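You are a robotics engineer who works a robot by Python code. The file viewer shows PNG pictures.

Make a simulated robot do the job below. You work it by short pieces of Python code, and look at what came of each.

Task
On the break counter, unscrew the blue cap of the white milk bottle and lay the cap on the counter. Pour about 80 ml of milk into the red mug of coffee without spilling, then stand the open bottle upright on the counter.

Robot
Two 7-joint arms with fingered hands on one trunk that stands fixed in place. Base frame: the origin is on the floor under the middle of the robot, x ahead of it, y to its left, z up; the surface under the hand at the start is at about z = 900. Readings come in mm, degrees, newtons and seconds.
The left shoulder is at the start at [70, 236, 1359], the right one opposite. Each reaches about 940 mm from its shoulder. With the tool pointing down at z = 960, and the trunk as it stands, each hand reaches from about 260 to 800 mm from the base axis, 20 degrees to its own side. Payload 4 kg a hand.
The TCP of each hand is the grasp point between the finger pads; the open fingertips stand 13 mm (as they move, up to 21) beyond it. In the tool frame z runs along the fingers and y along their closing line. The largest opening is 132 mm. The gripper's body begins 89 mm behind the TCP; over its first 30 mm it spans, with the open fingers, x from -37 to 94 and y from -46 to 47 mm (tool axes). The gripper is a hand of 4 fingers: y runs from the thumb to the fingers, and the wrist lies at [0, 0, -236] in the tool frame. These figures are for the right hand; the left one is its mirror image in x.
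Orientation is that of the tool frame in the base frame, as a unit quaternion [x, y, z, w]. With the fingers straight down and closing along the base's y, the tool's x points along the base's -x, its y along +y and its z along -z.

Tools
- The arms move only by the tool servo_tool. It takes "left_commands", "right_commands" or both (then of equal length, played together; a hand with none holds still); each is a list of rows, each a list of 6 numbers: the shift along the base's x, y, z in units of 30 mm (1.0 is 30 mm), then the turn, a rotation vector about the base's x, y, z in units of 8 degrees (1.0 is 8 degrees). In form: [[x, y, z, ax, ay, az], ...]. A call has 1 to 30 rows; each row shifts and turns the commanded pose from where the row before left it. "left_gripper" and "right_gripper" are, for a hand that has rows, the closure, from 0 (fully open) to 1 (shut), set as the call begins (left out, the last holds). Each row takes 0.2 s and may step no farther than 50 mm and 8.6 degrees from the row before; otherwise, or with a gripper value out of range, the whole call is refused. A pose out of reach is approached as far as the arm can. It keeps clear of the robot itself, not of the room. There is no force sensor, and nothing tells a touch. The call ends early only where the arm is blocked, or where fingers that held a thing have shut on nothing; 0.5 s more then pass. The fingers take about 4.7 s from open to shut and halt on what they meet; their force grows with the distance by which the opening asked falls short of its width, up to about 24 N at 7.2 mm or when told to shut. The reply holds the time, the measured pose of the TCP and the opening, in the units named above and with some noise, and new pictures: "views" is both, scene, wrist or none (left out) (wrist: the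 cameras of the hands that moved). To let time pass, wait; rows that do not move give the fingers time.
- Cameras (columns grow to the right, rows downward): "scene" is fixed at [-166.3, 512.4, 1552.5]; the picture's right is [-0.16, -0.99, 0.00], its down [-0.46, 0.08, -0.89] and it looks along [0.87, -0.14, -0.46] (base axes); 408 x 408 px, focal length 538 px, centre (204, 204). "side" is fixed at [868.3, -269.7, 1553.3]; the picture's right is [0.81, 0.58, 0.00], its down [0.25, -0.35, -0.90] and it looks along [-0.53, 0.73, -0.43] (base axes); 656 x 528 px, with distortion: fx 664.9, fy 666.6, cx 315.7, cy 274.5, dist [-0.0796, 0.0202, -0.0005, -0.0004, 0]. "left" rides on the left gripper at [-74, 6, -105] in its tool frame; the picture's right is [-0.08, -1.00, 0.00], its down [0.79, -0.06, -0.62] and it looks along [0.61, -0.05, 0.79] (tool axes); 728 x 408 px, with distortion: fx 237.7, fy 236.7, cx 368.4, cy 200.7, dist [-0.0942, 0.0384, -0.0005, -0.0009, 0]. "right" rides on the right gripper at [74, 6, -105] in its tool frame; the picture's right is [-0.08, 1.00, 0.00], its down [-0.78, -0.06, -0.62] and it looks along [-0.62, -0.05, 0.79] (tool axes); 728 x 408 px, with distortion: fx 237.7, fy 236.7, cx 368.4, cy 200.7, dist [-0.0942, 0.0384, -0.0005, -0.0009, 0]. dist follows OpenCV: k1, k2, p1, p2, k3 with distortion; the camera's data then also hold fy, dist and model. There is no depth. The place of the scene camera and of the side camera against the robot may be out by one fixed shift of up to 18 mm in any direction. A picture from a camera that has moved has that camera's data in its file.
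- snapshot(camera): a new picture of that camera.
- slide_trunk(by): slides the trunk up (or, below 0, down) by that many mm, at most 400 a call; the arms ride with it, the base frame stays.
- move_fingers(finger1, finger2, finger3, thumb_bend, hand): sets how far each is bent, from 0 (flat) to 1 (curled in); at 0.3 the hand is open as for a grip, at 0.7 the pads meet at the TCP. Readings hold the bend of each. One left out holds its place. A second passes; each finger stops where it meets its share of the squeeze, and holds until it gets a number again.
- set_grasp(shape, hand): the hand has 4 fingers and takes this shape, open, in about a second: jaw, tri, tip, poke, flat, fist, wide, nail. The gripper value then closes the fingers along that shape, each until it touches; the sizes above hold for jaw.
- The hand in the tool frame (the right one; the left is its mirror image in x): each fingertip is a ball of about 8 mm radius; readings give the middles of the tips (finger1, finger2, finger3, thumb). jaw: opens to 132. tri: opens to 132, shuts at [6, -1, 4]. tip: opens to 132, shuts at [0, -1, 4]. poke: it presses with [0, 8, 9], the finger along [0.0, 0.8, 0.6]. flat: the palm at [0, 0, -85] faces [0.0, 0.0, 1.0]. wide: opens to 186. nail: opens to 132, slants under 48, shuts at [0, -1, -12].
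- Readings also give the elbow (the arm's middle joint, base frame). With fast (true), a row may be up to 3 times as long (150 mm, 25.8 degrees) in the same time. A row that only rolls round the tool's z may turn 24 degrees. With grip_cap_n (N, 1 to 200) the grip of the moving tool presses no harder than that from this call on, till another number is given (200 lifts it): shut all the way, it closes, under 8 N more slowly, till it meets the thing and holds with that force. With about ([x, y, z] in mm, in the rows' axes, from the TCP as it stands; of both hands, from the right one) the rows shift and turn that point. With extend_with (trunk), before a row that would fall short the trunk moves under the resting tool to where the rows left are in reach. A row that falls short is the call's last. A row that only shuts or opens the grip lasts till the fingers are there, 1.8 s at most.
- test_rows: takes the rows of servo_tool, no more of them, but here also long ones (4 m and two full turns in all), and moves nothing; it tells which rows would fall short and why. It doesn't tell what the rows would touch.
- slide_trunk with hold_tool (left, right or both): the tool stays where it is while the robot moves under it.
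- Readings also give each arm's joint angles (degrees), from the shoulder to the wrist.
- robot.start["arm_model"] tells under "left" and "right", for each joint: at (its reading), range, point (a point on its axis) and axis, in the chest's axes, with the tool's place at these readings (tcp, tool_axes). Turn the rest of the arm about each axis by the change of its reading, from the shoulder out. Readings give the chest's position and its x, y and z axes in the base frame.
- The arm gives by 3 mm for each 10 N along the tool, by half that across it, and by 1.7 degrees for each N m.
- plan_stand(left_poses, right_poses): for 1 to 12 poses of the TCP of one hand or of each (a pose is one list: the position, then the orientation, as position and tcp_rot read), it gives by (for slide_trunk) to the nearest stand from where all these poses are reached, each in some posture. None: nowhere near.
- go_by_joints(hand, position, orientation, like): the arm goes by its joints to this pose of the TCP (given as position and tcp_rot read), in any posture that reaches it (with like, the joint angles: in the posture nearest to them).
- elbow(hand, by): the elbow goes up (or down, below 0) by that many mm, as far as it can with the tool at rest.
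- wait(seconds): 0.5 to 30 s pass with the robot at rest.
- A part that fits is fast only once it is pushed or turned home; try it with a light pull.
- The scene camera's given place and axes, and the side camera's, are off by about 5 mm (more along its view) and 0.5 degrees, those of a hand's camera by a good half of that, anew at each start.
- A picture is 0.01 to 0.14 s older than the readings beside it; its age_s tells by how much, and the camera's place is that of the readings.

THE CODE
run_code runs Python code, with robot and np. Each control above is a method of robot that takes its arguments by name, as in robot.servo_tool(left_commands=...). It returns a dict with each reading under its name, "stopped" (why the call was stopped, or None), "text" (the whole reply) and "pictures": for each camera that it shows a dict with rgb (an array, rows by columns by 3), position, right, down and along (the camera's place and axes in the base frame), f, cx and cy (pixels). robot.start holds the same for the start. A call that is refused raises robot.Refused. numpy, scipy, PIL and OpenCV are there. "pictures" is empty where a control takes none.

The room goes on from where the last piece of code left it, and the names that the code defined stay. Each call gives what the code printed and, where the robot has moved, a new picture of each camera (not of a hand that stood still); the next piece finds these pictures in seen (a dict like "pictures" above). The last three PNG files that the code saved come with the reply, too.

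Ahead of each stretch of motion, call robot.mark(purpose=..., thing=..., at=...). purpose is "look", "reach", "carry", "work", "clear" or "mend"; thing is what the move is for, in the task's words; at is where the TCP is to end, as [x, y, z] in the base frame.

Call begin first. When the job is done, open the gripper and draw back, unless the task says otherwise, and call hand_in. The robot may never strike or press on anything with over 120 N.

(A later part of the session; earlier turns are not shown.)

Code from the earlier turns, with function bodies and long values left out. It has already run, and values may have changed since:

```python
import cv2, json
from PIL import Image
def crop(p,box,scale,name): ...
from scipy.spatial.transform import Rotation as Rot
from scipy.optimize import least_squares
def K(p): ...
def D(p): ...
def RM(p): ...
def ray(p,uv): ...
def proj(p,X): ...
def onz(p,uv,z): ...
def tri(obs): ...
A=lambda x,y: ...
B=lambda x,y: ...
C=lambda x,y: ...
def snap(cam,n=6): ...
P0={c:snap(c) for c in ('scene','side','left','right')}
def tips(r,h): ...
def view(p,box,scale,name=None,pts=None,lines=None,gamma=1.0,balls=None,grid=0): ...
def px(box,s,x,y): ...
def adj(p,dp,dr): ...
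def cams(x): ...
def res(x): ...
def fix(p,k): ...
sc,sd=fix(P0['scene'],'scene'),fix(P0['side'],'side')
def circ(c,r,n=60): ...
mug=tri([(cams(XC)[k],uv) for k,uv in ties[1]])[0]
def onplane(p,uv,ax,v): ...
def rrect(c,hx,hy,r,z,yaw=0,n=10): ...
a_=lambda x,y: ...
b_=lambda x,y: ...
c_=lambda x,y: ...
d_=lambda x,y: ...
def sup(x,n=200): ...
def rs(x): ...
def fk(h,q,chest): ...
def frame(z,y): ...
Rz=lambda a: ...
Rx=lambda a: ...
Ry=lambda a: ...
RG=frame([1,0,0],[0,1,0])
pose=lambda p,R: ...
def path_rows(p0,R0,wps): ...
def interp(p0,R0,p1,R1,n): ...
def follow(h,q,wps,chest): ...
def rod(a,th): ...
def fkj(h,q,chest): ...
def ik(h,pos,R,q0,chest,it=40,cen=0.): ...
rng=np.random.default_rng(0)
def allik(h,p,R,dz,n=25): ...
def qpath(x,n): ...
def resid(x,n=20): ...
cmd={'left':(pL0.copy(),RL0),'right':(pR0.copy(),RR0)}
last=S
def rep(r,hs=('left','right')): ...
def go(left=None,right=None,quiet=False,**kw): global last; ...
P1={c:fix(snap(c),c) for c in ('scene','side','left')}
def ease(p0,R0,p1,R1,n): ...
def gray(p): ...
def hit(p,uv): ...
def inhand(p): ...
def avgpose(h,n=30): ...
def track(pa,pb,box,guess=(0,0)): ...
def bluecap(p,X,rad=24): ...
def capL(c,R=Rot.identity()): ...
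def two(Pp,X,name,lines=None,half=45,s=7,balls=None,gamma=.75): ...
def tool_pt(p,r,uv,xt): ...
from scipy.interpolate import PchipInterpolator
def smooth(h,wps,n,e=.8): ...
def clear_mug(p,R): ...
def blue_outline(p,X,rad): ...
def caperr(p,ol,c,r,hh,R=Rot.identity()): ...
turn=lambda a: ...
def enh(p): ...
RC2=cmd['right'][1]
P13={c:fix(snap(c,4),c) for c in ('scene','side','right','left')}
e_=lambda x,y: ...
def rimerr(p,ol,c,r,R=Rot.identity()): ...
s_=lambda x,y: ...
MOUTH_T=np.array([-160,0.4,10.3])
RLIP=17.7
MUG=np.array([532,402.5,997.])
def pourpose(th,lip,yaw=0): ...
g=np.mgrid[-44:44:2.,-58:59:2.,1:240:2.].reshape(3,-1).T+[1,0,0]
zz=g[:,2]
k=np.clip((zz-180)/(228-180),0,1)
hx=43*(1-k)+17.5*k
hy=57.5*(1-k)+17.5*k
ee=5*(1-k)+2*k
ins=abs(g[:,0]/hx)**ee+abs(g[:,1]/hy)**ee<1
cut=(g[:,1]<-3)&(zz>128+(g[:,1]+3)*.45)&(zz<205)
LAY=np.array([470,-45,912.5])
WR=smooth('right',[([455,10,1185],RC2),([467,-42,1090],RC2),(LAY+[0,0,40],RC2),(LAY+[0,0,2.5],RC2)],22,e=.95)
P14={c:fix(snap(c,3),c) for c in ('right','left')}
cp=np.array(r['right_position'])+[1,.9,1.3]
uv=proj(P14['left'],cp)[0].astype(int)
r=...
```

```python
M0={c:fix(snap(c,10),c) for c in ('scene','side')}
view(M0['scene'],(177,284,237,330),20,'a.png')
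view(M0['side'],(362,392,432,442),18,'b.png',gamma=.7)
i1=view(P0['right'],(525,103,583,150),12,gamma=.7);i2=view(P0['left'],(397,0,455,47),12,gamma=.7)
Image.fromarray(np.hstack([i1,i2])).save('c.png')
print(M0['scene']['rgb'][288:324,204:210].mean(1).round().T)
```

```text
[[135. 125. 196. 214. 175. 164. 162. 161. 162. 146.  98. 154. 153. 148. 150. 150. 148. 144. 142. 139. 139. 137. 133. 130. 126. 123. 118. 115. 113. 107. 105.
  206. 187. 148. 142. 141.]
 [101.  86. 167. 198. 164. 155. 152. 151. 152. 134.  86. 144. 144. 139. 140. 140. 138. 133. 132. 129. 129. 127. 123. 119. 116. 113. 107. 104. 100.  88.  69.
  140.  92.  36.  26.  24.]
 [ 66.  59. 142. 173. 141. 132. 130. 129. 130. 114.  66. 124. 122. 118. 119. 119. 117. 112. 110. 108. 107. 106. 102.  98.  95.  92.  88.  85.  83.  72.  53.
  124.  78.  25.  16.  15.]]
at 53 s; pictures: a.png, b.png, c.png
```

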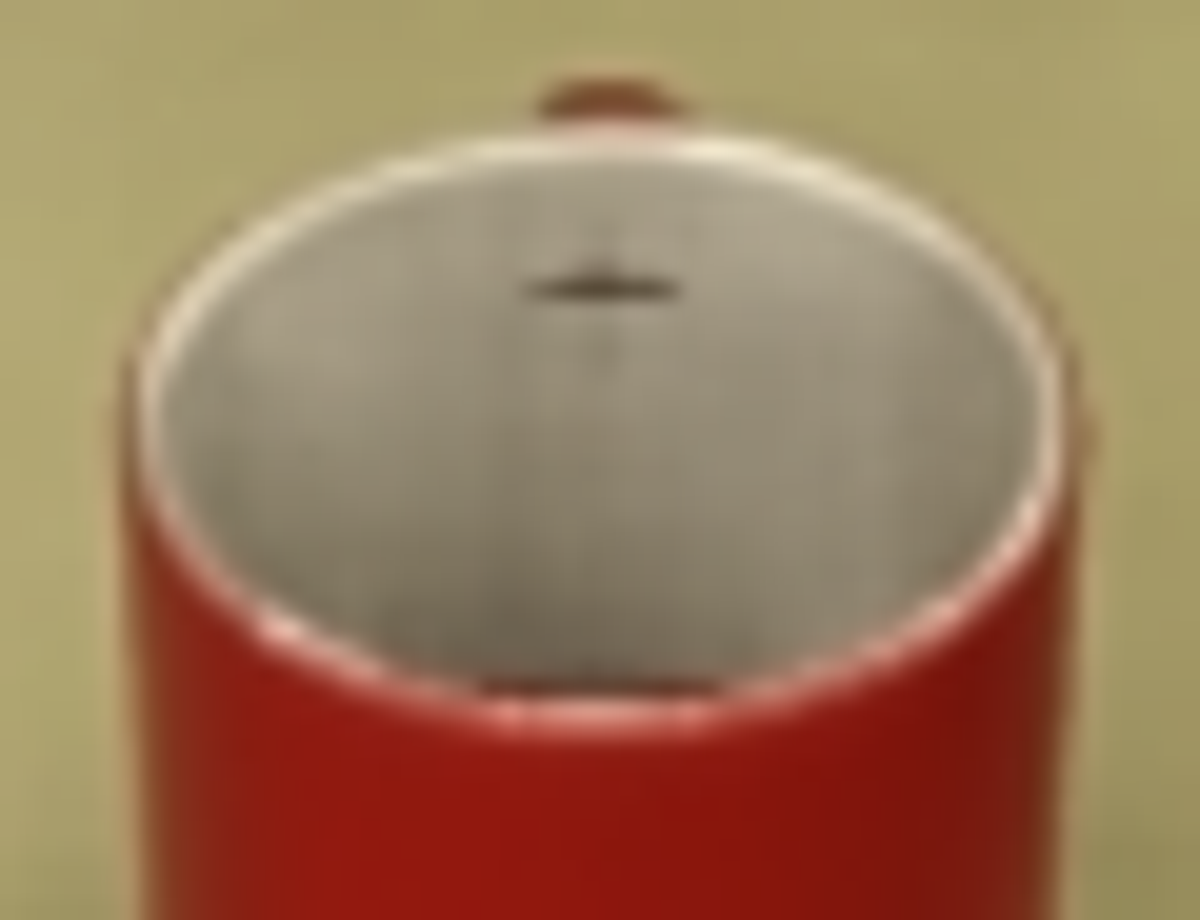

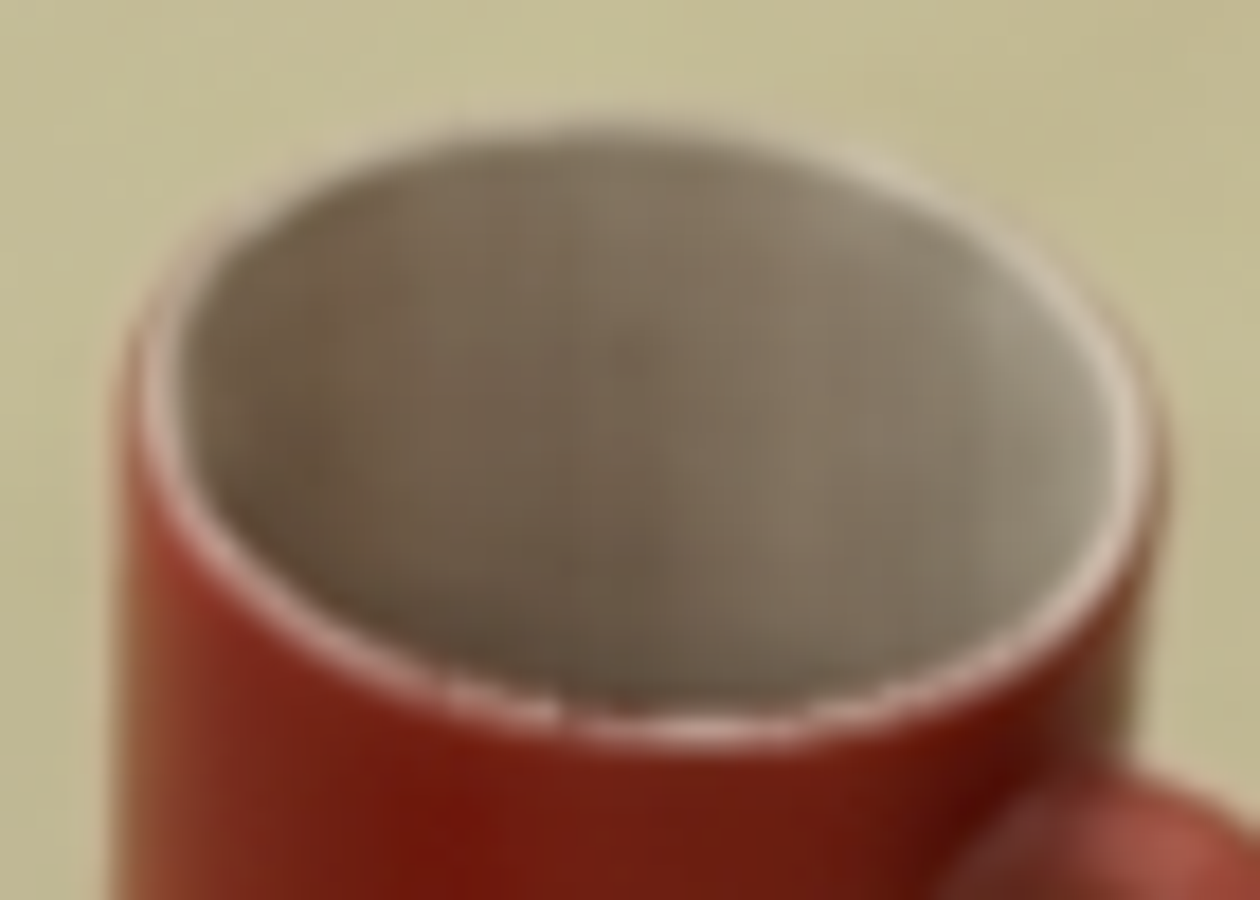

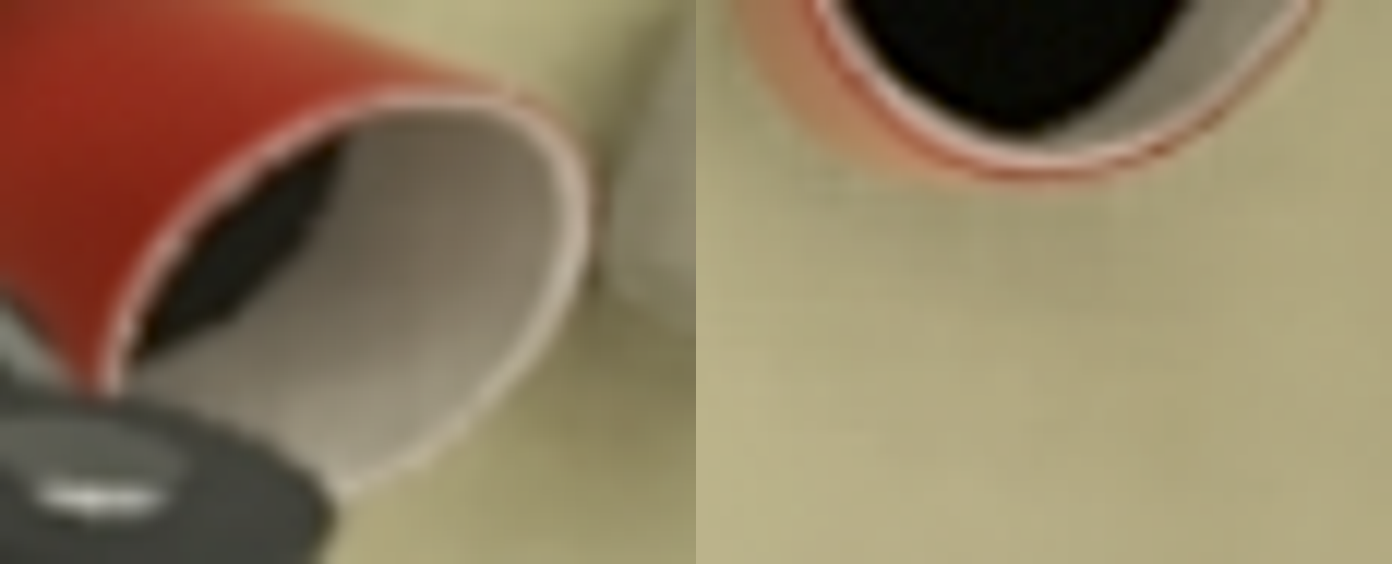

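```python
m_=lambda x,y:px((177,284),20,x,y);n_=lambda x,y:px((362,392),18,x,y);o_=lambda x,y:px((525,103),12,x,y);l_=lambda x,y:px((397,0),12,x-696,y)
# inner edge of the rim
ia=np.array([m_(*q) for q in [(600,162),(400,190),(250,272),(166,410),(200,530),(300,618),(450,683),(600,697),(760,682),(900,625),(1000,535),(1037,410),(950,265),(800,190)]])
ib=np.array([n_(*q) for q in [(600,135),(400,160),(250,235),(180,360),(225,530),(350,635),(520,700),(700,718),(870,698),(1020,630),(1112,470),(1060,320),(930,215),(780,155)]])
ic=np.array([o_(*q) for q in [(440,112),(330,133),(220,210),(150,300),(122,370),(400,460),(490,380),(545,280),(558,190),(520,130)]])
s=least_squares(lambda x:np.r_[rimerr(sc,ia,x[:3],x[3]),rimerr(sd,ib,x[:3],x[3])],[*mug,36]);print(s.x,abs(s.fun).mean());RIM=s.x[:3];RI=s.x[3]
s1=least_squares(lambda x:rimerr(sc,ia,[x[0],x[1],RIM[2]],x[2]),[*mug[:2],36]);print('scene',s1.x)
s3=least_squares(lambda x:rimerr(sd,ib,[x[0],x[1],RIM[2]],x[2]),[*mug[:2],36]);print('side',s3.x)
s2=least_squares(lambda x:rimerr(P0['right'],ic,[x[0],x[1],RIM[2]],x[2]),[*mug[:2],36]);print('right',s2.x)
lv=np.array([o_(*q) for q in [(340,165),(325,220),(290,275),(230,325),(170,352)]])
for rr in (RI,RI-.7,RI-1.4):
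    print(rr,'right',least_squares(lambda x:rimerr(P0['right'],lv,[*s2.x[:2],x[0]],rr),[940]).x,'scene',least_squares(lambda x:rimerr(sc,np.array([m_(600,672)]),[*s1.x[:2],x[0]],rr),[940]).x)
# outer taper from the close left-hand picture
t_=lambda x,y:px((460,90),6,x,y)
for pL,pR in [((288,160),(815,330)),((220,340),(690,485)),((150,520),(560,660))]:
    o,d1=ray(P1['left'],t_(*pL));o,d2=ray(P1['left'],t_(*pR));a1=np.arctan2(d1[1],d1[0]);a2=np.arctan2(d2[1],d2[0]);dist=np.linalg.norm(np.array([532,403])-o[:2])
    print('outer r',dist*np.sin(abs(a1-a2)/2),'z',[round(o[2]+dist*d[2]/np.hypot(*d[:2])) for d in(d1,d2)],'y',o[1]+(532-o[0])*np.tan((a1+a2)/2))
```

```text
[531.37 401.85 995.92  35.66] 0.16755187268542304
scene [531.53 402.05  35.55]
side [531.26 401.69  35.74]
right [533.51 401.48  35.12]
35.65711503555622 right [938.34] scene [940.13]
34.957115035556214 right [939.22] scene [940.71]
34.25711503555622 right [940.1] scene [941.29]
outer r 39.28574440302494 z [992, 989] y 404.122421391416
outer r 37.976328824422424 z [958, 961] y 404.52029283201364
outer r 36.91329840729954 z [919, 925] y 404.5702141407775
at 53 s; pictures: none, as the robot has not moved
```

```python
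pts=[]
for z in list(range(0,181,12))+[190,200,210,220,228,240]:
    k=np.clip((z-180)/48,0,1);q=sup([0,0,44*(1-k)+18*k,58.5*(1-k)+18*k,0,5*(1-k)+2*k],60)+[0,0,z]
    if 108<z<205:q[:,1]=np.maximum(q[:,1],-6)
    pts.append(q)
for y,z in[(-44,110),(-44,130),(-44,150),(-43,168),(-40,180),(-33,189),(-24,194),(-14,196)]:
    v=rng.normal(size=(150,3));pts.append(12.5*v/np.linalg.norm(v,axis=1)[:,None]+[0,y,z])
BP=np.vstack(pts);BT=(RG.inv()*Ry(1.0)).apply(BP-[0,0,240])+MOUTH_T
HT=np.array([[0,-77,5],[10,-79,-15],[-10,-79,-15],[12,-77,-50],[-12,-77,-50],[32,78,-15],[-32,78,-15],[55,-46,-120],[-40,-46,-110],[-105,-15,-110]],float)
def clearance(p,R):
    X=R.apply(np.vstack([BT,HT]))+p;dr=np.maximum(0,np.linalg.norm(X[:,:2]-MUG[:2],axis=1)-39.5);dz=np.maximum(0,X[:,2]-MUG[2])
    return round(np.hypot(dr,dz).min(),1),round(X[:,2].min()-900,1)
ZL=PchipInterpolator([30,50,60,70,75,80,90,100,115],[1150,1101,1070,1043,1034,1028,1022,1019,1017])
MUG=np.array([531.7,403,997.])
PP=lambda th:pourpose(th,[MUG[0],MUG[1]+13,float(ZL(th))])
for th in(50,55,60,65,70,75,80,85,90,100):print(th,PP(th)[0],clearance(*PP(th)))
WL=smooth('left',[([421,340,1000],Rz(-4)*RG),([423,450,1005],Rx(4)*RG),([462,520,1010],Rx(20)*RG),PP(50)],30)
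print([clearance(*w) for w in WL])
print(robot.test_rows(left_commands=path_rows(*cmd['left'],WL[1::2]+[PP(t) for t in range(55,111,5)]))['text'])
view(P13['side'],(150,350,310,528),6,'a.png',pts=cmd['left'][1].apply(BT[::3])+cmd['left'][0]);
```

```text
50 [ 521.4   549.69 1011.41] (np.float64(24.0), np.float64(15.4))
55 [ 521.4   556.99 1008.04] (np.float64(19.7), np.float64(14.5))
60 [ 521.4   563.21 1004.98] (np.float64(15.3), np.float64(14.6))
65 [ 521.4   568.32 1003.59] (np.float64(10.4), np.float64(17.1))
70 [ 521.4   572.27 1004.53] (np.float64(9.8), np.float64(22.6))
75 [ 521.4   575.03 1009.3 ] (np.float64(8.4), np.float64(30.4))
80 [ 521.4   576.57 1017.25] (np.float64(9.7), np.float64(37.7))
85 [ 521.4   576.9  1027.75] (np.float64(9.7), np.float64(48.2))
90 [ 521.4  576.  1039.3] (np.float64(10.2), np.float64(60.3))
100 [ 521.4   570.57 1063.82] (np.float64(13.3), np.float64(84.3))
[(np.float64(137.3), np.float64(14.3)), (np.float64(132.4), np.float64(14.5)), (np.float64(126.1), np.float64(14.6)), (np.float64(118.8), np.float64(14.9)), (np.float64(110.9), np.float64(15.2)), (np.float64(102.8), np.float64(15.5)), (np.float64(91.1), np.float64(16.0)), (np.float64(76.1), np.float64(16.5)), (np.float64(61.1), np.float64(17.0)), (np.float64(46.8), np.float64(17.6)), (np.float64(34.3), np.float64(18.3)), (np.float64(24.8), np.float64(19.1)), (np.float64(19.7), np.float64(19.8)), (np.float64(18.9), np.float64(20.4)), (np.float64(19.2), np.float64(20.7)), (np.float64(18.9), np.float64(20.8)), (np.float64(19.4), np.float64(20.8)), (np.float64(20.7), np.float64(20.3)), (np.float64(21.6), np.float64(18.9)), (np.float64(23.9), np.float64(17.2)), (np.float64(27.4), np.float64(15.6)), (np.float64(29.7), np.float64(14.0)), (np.float64(31.2), np.float64(12.9)), (np.float64(33.5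), np.float64(12.2)), (np.float64(36.9), np.float64(12.1)), (np.float64(35.3), np.float64(12.4)), (np.float64(32.7), np.float64(13.1)), (np.float64(28.9), np.float64(13.9)), (np.float64(25.9), np.float64(14.7)), (np.float64(24.0), np.float64(15.4))]
every row is in reach
left fingertips at the last pose, as now bent (base frame): [[526.0, 517.0, 1139.0], [526.0, 539.0, 1147.0], [527.0, 561.0, 1155.0], [525.0, 583.0, 1026.0]]
at 53 s; pictures: scene, side, a.png
```

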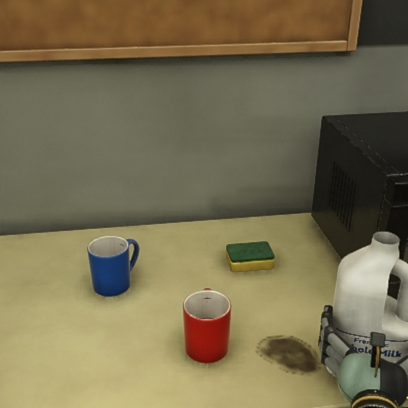

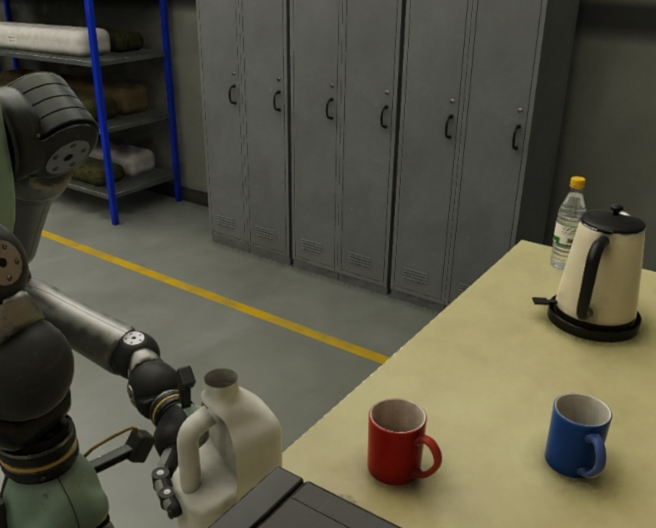

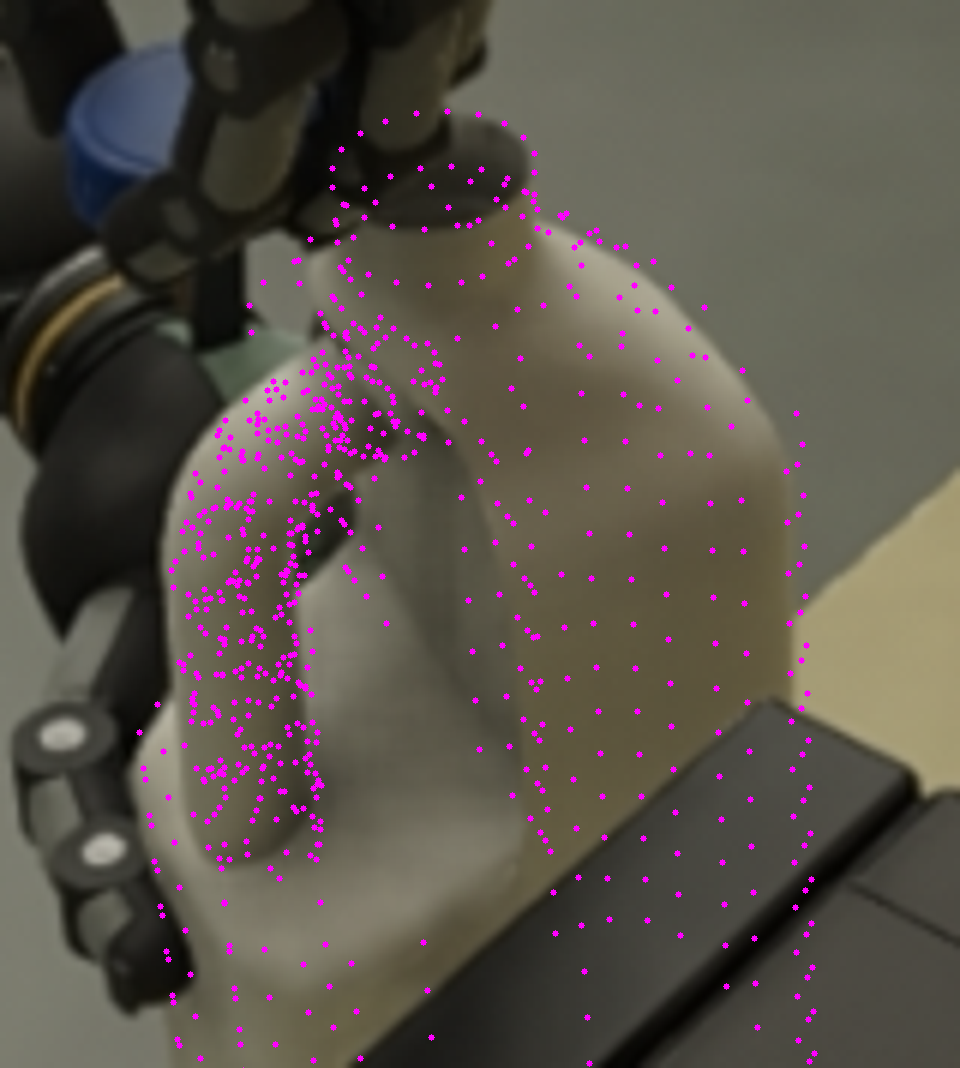

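```python
robot.mark(purpose='carry',thing='white milk bottle',at=[float(v) for v in PP(50)[0]])
r=go(left=WL)
P15={c:fix(snap(c,2),c) for c in ('scene','side','left')};print(inhand(P15['left']))
def mouthL():
    p,R=cmd['left'];return [(R*RG.inv()).apply(circ([0,0,0],RLIP))+R.apply(MOUTH_T)+p]
two(P15,MUG+[0,50,20],'a.png',mouthL(),half=95,s=4)
```

```text
{"left joints allow a turn about the tool's z of": [280.0, -130.0]}
t 60.4 stopped None chest [4.8, 3.0, 1358.4]
left [ 521.6  550.  1009.1] dp [ 0.2   0.31 -2.31] dr [-0.31 -0.   -0.18] w 110.7 bend [0.37, 0.37, 0.37, 0.37]
   q [-26.7, 27.3, 30.8, 97.3, -16.9, 16.8, 72.4] elbow [-41.7, 408.4, 1079.5] tips [[-23.2, 62.5, 4.8], [-0.2, 61.3, 5.9], [23.1, 62.7, 6.3], [-0.1, -65.9, 3.2]]
(array([-10.11,  -0.2 ,   1.2 ,   0.24,  -0.55,  -1.08]), 0.22, 80)
at 60 s; pictures: scene, left, side, a.png
```

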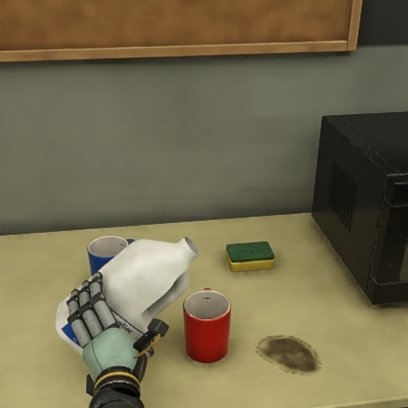

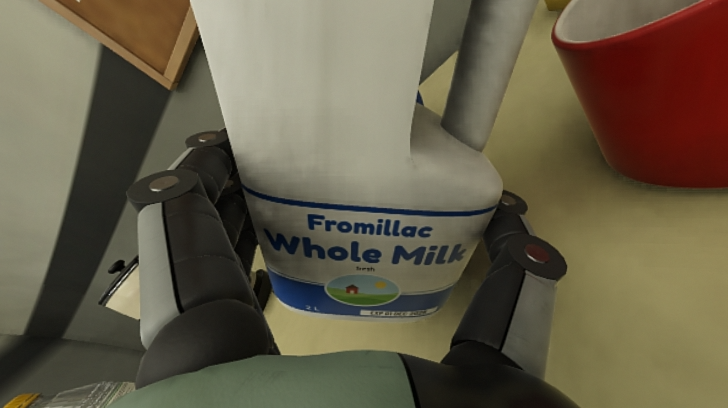

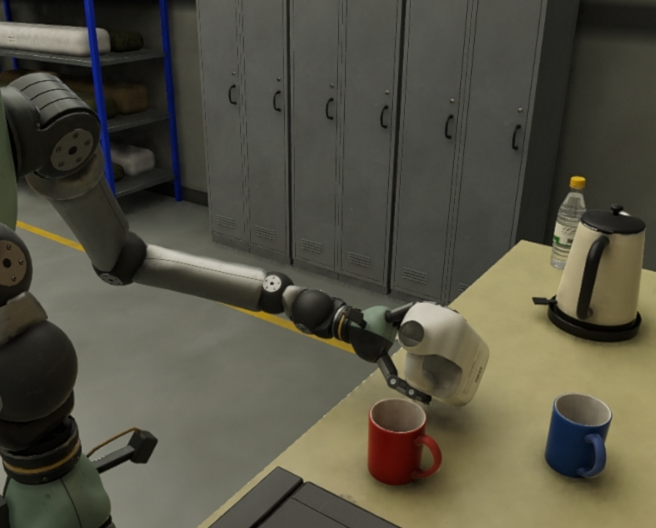

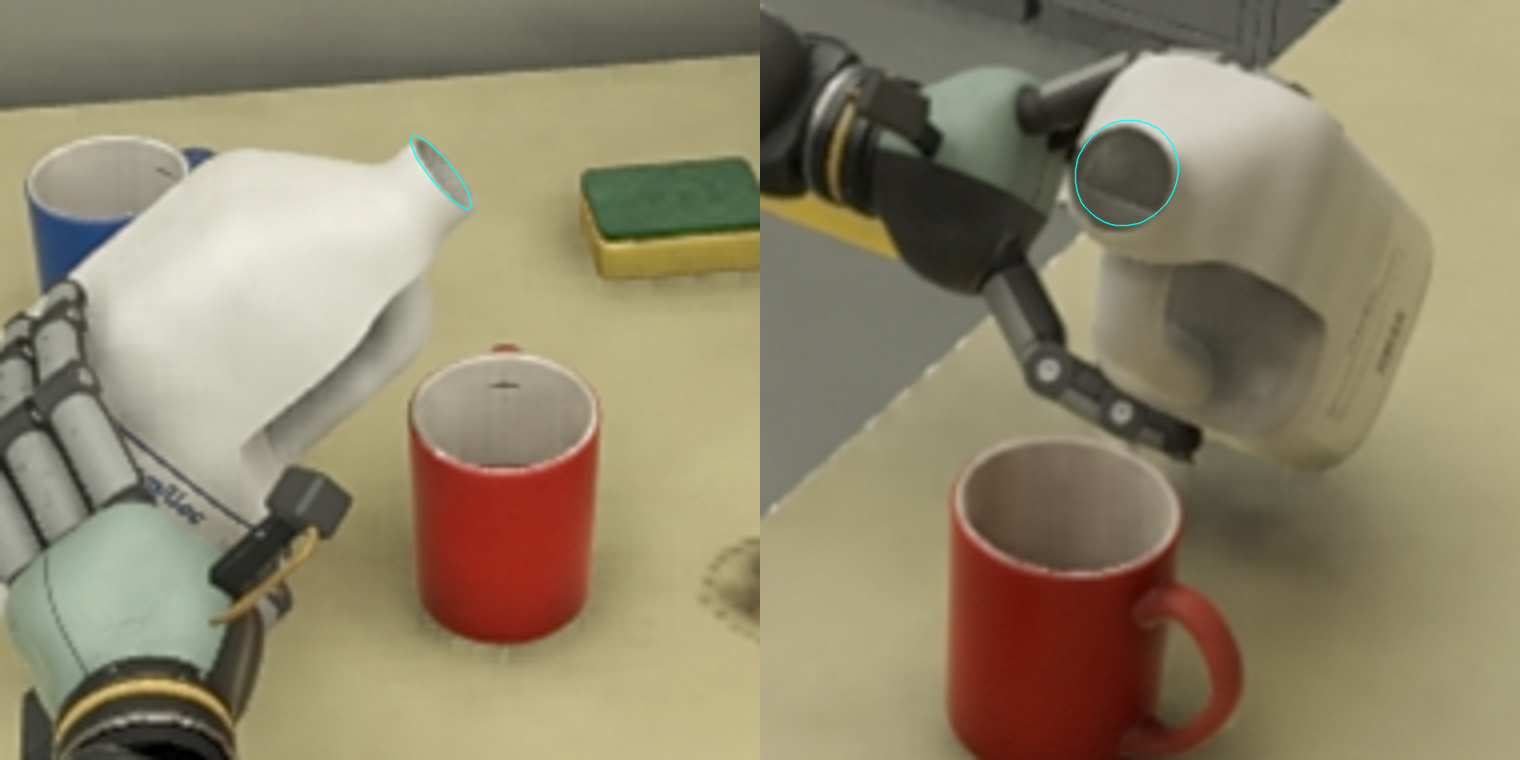

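```python
PP=lambda th:pourpose(th,[MUG[0]+2,MUG[1]+13,float(ZL(th))+3])
def polymask(p,X):
    m=np.zeros(p['rgb'].shape[:2],np.uint8);cv2.fillPoly(m,[np.round(proj(p,X)*16).astype(np.int32)],1,shift=4);return m>0
MK={'scene':polymask(sc,circ(RIM,RI-.5)),'side':polymask(sd,circ(RIM,RI-.5))}
def change(a,b,c):
    ga=cv2.GaussianBlur(gray(a).astype(np.float32),(0,0),.7);gb=cv2.GaussianBlur(gray(b).astype(np.float32),(0,0),.7)
    p,R=cmd['left'];m=MK[c]
    sil=np.zeros(m.shape,np.uint8)
    for uv in proj(a,R.apply(BT)+p):cv2.circle(sil,tuple(int(round(v)) for v in uv),3,1,-1)
    m=m&(sil==0);d=gb/np.median(gb[m]/ga[m])-ga
    return round(float(d[m].min()),1),round(float(d[m].max()),1)
def grab(r=None):
    o={}
    for c in('scene','side'):
        o[c]=fix(r['pictures'][c] if r is not None and c in r['pictures'] else robot.snapshot(camera=c)['pictures'][c],c)
    return o
LOG=[(50,last['time_s'],grab())]
def strip(items,name,s=4,lines=None):
    cols=[]
    for th,t,o in items:
        im=np.vstack([view(o['scene'],(165,250,240,335),s,lines=lines),view(o['side'],(362,345,437,445),s,gamma=.75,lines=lines)])
        cv2.putText(im,'%.1f t%.1f'%(th,t),(3,16),0,.55,(255,255,0),2);cols.append(im)
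    Image.fromarray(np.hstack(cols)).save(name)
def tilt(th,n=1,hold=0):
    t0=LOG[-1][0];r=go(left=[PP(t) for t in np.linspace(t0,th,n+1)[1:]]+[PP(th)]*hold,quiet=True,views='scene')
    o=grab(r);ch=[change(LOG[-1][2][c],o[c],c) for c in o];LOG.append((th,r['time_s'],o))
    R=Rot.from_quat(r['left_tcp_rot']);print(th,r['time_s'],'read',round(np.degrees(np.arccos(R.apply([-1,0,0])[2])),2),np.array(r['left_position'])-cmd['left'][0],r['left_width'],ch)
    return max(abs(np.array(ch)).ravel()),r
robot.mark(purpose='work',thing='milk into the red mug',at=[float(v) for v in PP(85)[0]])
_go=go
def go(*a,**k):
    import io,contextlib
    if k.get('quiet'):
        with contextlib.redirect_stdout(io.StringIO()):r=_go(*a,**k)
        if r['stopped']:print('STOPPED',r['stopped'])
        return r
    return _go(*a,**k)
for th,n in[(55,2),(59.5,2),(63,2),(66,2),(68.3,1),(70.2,1)]:
    m,r=tilt(th,n)
    if m>16 or r['stopped']:break
print(list(r['pictures']))
strip(LOG[-5:],'a.png');print(inhand(snap('left',1)))
```

```text
55 61.3 read 54.91 [-0.7   0.11 -1.74] 110.7 [(-3.6, 6.4), (-3.5, 2.1)]
59.5 62.0 read 59.33 [-0.    0.76  0.04] 110.8 [(-4.3, 3.4), (-2.3, 5.3)]
63 62.9 read 63.0 [-0.6  -0.82 -2.53] 110.8 [(-4.5, 10.8), (-4.3, 2.0)]
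66 63.5 read 65.81 [ 0.2 -0.7  0.3] 110.8 [(-6.2, 4.1), (-3.5, 1.7)]
68.3 64.0 read 67.87 [ 0.1   0.44 -0.77] 110.8 [(-6.6, 3.3), (-4.9, 2.3)]
70.2 64.5 read 69.85 [-0.    0.1  -1.66] 110.8 [(-2.7, 3.0), (-5.7, 1.9)]
['scene']
(array([-10.13,  -0.45,   1.68,   0.32,  -1.22,  -1.23]), 0.32, 80)
at 65 s; pictures: scene, left, side, a.png
```

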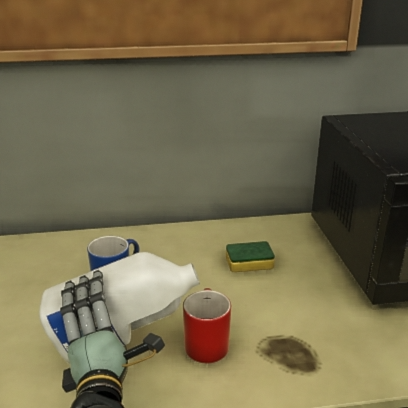

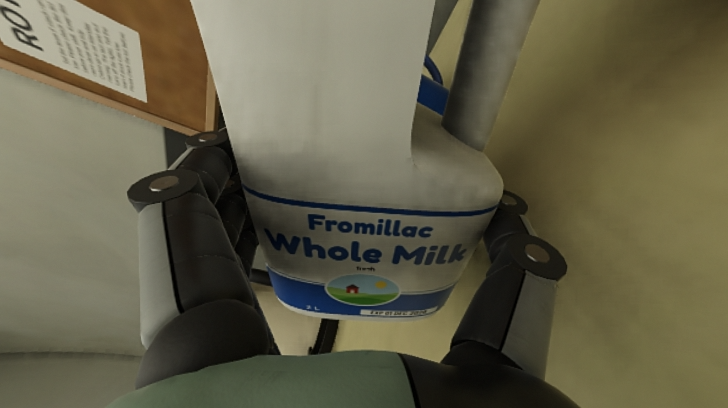

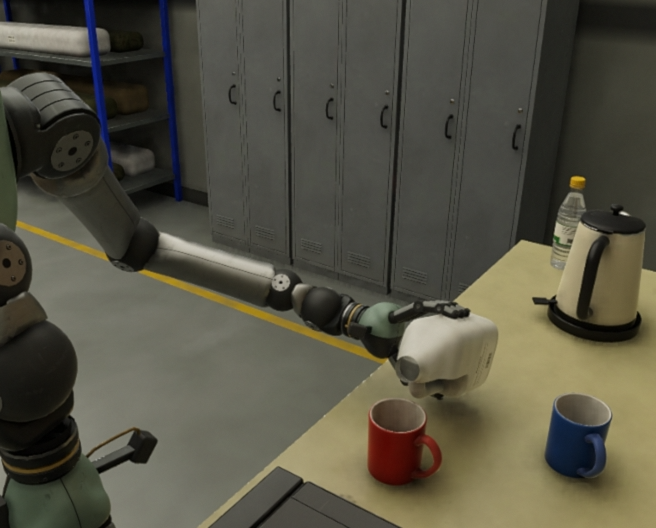

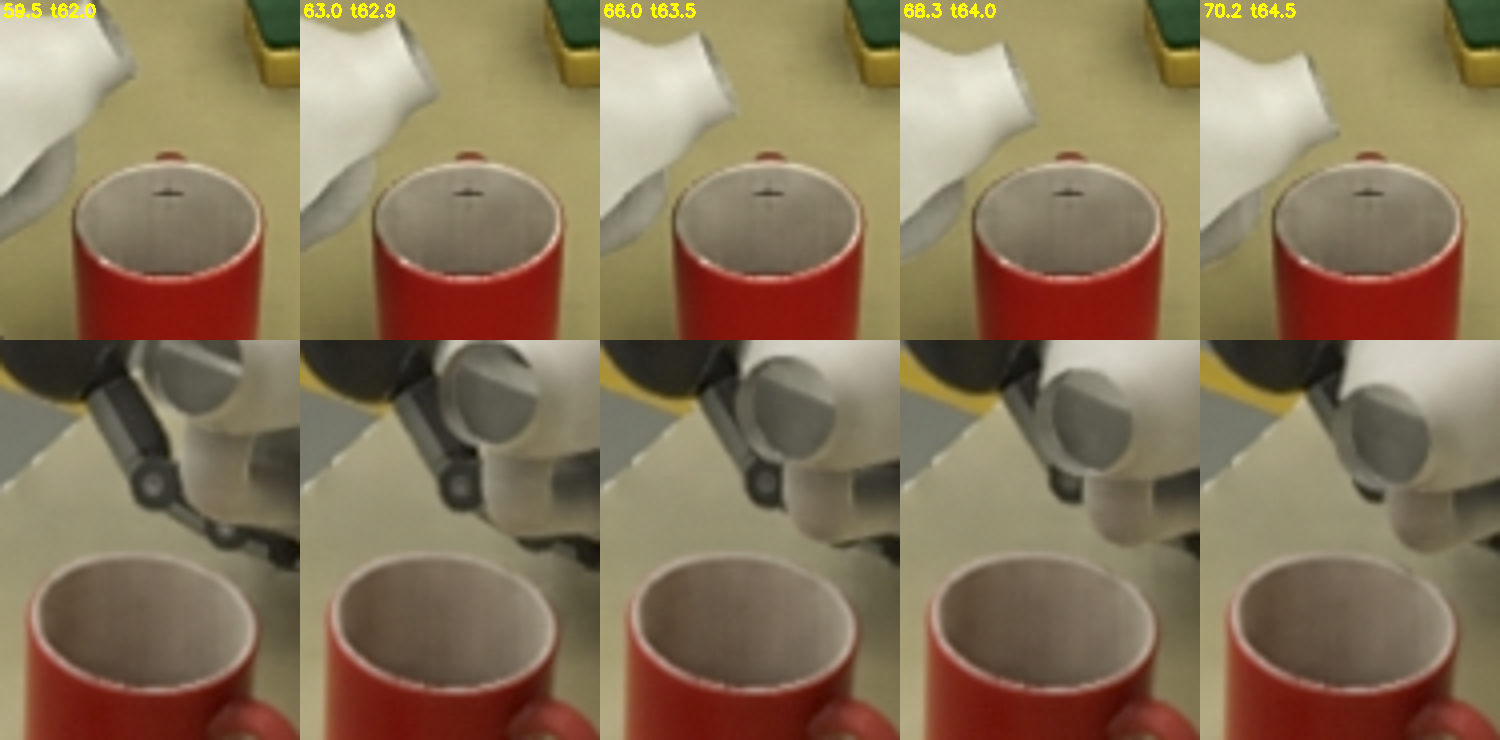

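```python
def neck(o):
    p,R=cmd['left'];m=polymask(sd,(R*RG.inv()).apply(circ([-3,-3,0],11))+R.apply(MOUTH_T)+p);g=gray(o['side'])[m]
    return np.percentile(g,[10,50,90])
nk=neck(LOG[-1][2]);print(nk)
for th in np.arange(71.7,81,1.5):
    m,r=tilt(round(float(th),2));n2=neck(LOG[-1][2]);print('   neck',n2)
    if m>11 or r['stopped'] or abs(n2-nk).max()>22:break
    nk=n2
strip(LOG[-5:],'a.png');print(inhand(snap('left',1)))
```

```text
[50. 61. 66.]
71.7 65.2 read 71.52 [-0.    1.46 -0.96] 110.8 [(-2.1, 5.5), (-2.2, 1.9)]
   neck [46.3 60.  65. ]
73.2 65.6 read 72.93 [ 0.2   1.13 -0.86] 110.8 [(-3.2, 7.1), (-4.2, 2.2)]
   neck [46.  60.  73.4]
74.7 66.1 read 74.6 [ 1.3   0.41 -0.21] 110.7 [(-3.9, 2.6), (-4.1, 1.9)]
   neck [44. 59. 71.]
76.2 66.6 read 76.27 [-1.3  -0.01 -1.55] 110.2 [(-1.8, 3.1), (-5.4, 2.0)]
   neck [44.5 57.  70. ]
77.7 67.2 read 77.6 [ 0.3  -0.41 -1.89] 110.2 [(-11.3, 2.4), (-3.2, 2.1)]
   neck [45.5 56.  67. ]
(array([-10.17,  -0.38,   1.39,   0.39,  -0.42,  -0.98]), 0.34, 79)
at 67 s; pictures: scene, left, side, a.png
```

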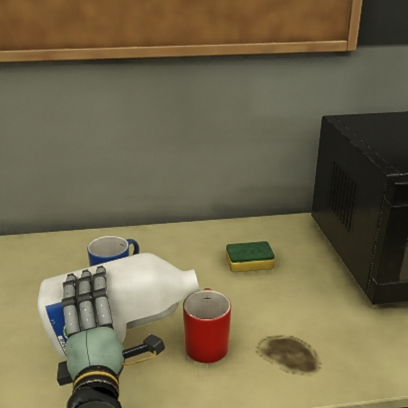

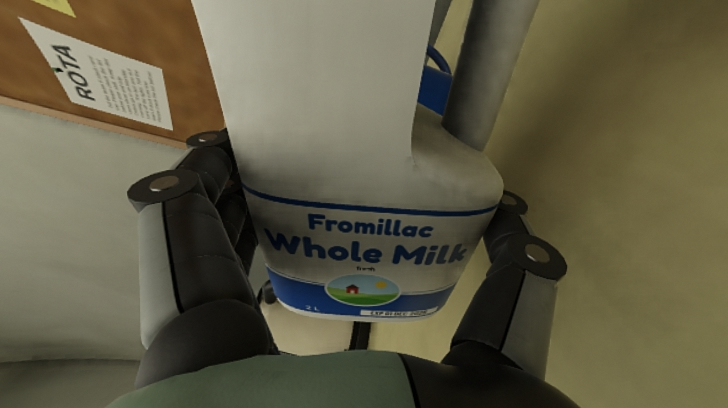

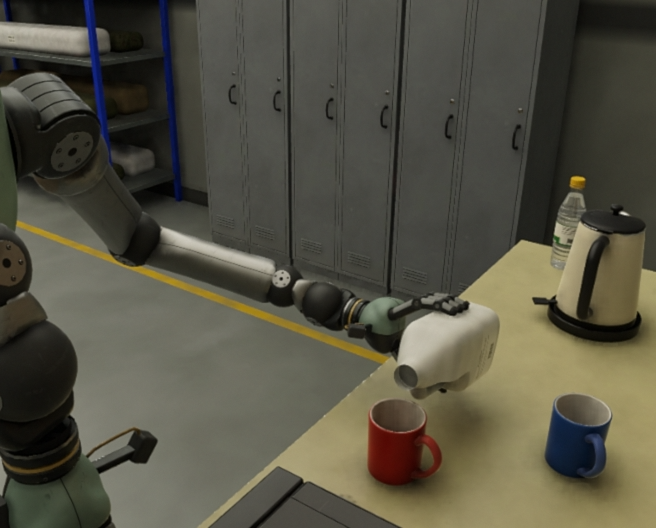

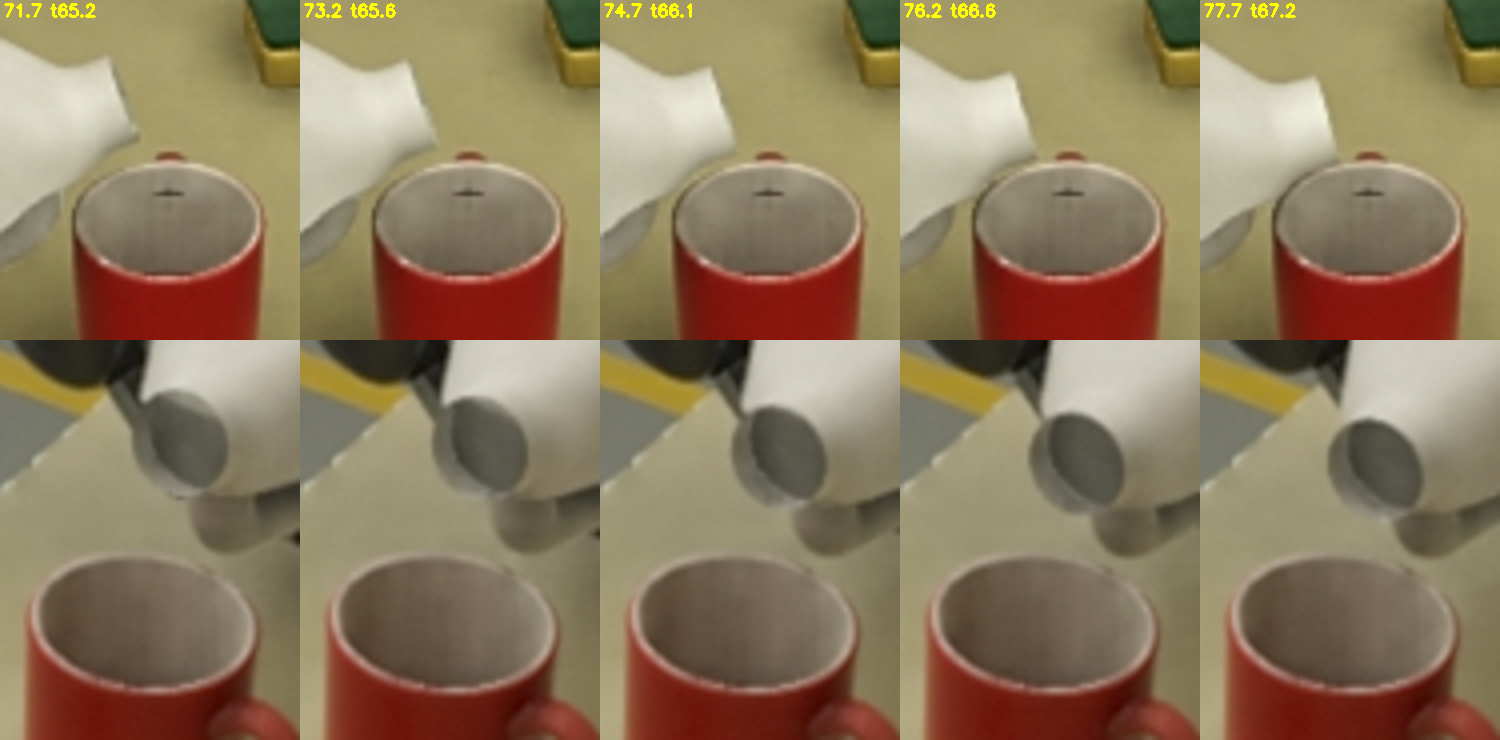

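```python
MK={'scene':polymask(sc,circ(RIM,RI-.5))&polymask(sc,circ(RIM-[0,0,6],RI-1)),'side':polymask(sd,circ(RIM,RI-.5))&polymask(sd,circ(RIM-[0,0,6],RI-1))}
nk=neck(LOG[-1][2])
for th in np.arange(79.2,89,1.5):
    m,r=tilt(round(float(th),2));n2=neck(LOG[-1][2]);print('   neck',n2)
    if m>11 or r['stopped'] or abs(n2-nk).max()>22:break
    nk=n2
strip(LOG[-5:],'a.png')
```

```text
79.2 67.8 read 79.15 [ 0.1   1.19 -1.34] 110.2 [(-2.0, 3.0), (-1.6, 2.9)]
   neck [45.2 56.  72. ]
80.7 68.2 read 80.65 [ 1.4  -0.49 -0.35] 110.3 [(-2.3, 2.1), (-2.1, 2.2)]
   neck [43. 55. 75.]
82.2 68.8 read 82.26 [-0.3   1.83  0.38] 110.3 [(-2.3, 2.9), (-2.2, 2.3)]
   neck [43.2 54.  73.8]
83.7 69.5 read 83.64 [-0.   -0.53 -0.91] 110.3 [(-3.3, 2.4), (-2.5, 1.9)]
   neck [41. 52. 76.]
85.2 69.9 read 84.84 [ 0.5   0.21 -0.99] 110.3 [(-4.1, 4.6), (-2.3, 2.3)]
   neck [42. 52. 74.]
86.7 70.4 read 86.62 [ 1.1  -0.23 -0.58] 110.3 [(-6.6, 6.3), (-3.8, 2.0)]
   neck [40. 49. 75.]
88.2 70.9 read 88.22 [ 0.7  -0.26 -0.44] 110.3 [(-3.5, 4.6), (-2.0, 2.2)]
   neck [39. 52. 72.]
at 71 s; pictures: scene, left, side, a.png
```

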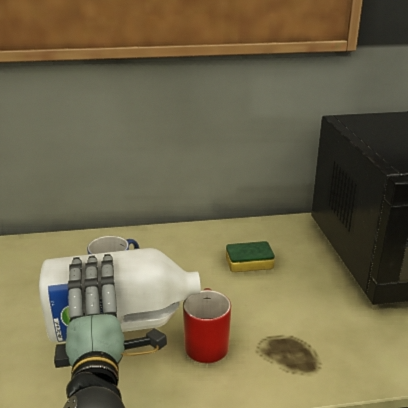

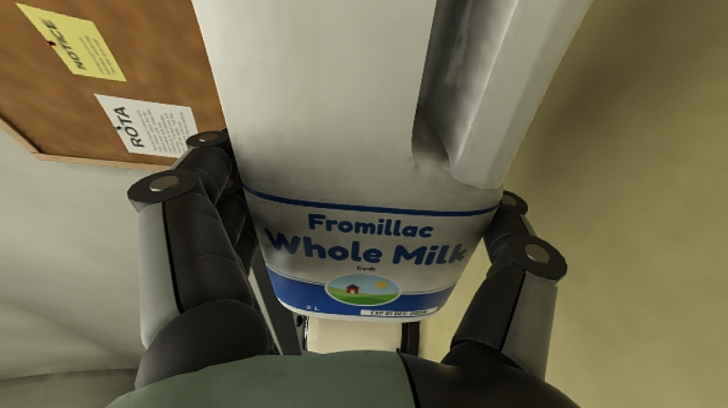

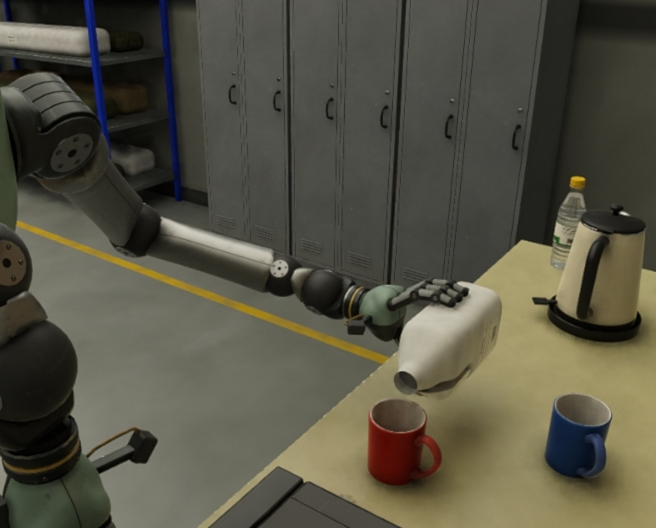

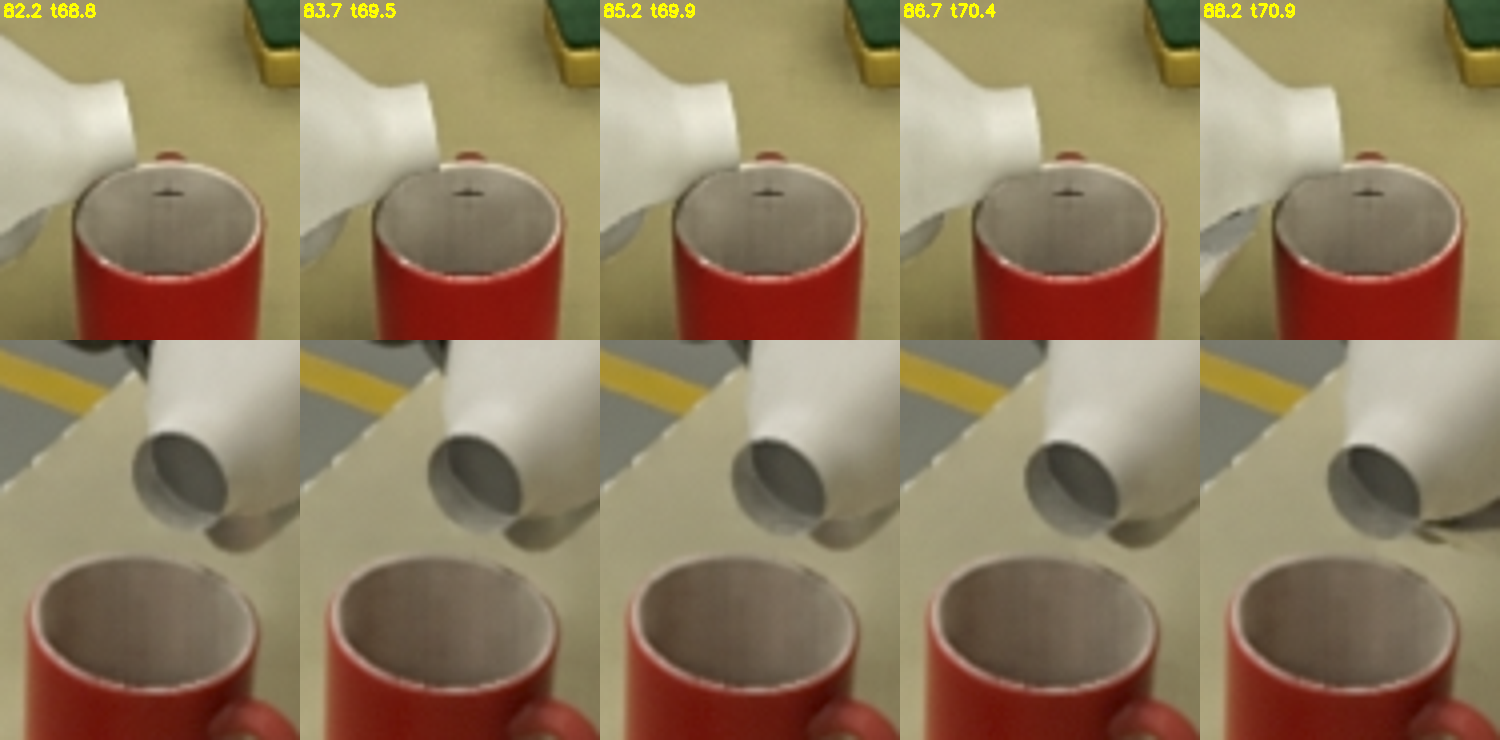

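```python
P16={c:fix(snap(c,2),c) for c in ('scene','side','left')};print(inhand(P16['left']))
Image.fromarray(np.vstack([np.hstack([view(o['scene'],(90,250,240,370),5),view(o['side'],(370,320,520,440),5,gamma=.75)]) for o in (LOG[-2][2],P16)])).save('a.png')
view(P16['left'],(380,0,620,220),5,'b.png',gamma=.8)
p,R=cmd['left'];lip=R.apply(MOUTH_T+[0,-RLIP,0])+p;print('lip',lip)
for uv in[(452,175),(485,85),(515,5)]:print(uv,onplane(P16['left'],uv,0,lip[0]-3-42)-lip)
```

```text
(array([-10.18,  -1.33,   0.77,   1.01,  -0.36,  -0.18]), 0.91, 78)
lip [ 533.7   416.   1025.78]
(452, 175) [-45.   126.36 -14.44]
(485, 85) [-45.    96.01 -14.45]
(515, 5) [-45.    77.94 -14.57]
at 72 s; pictures: a.png, b.png
```

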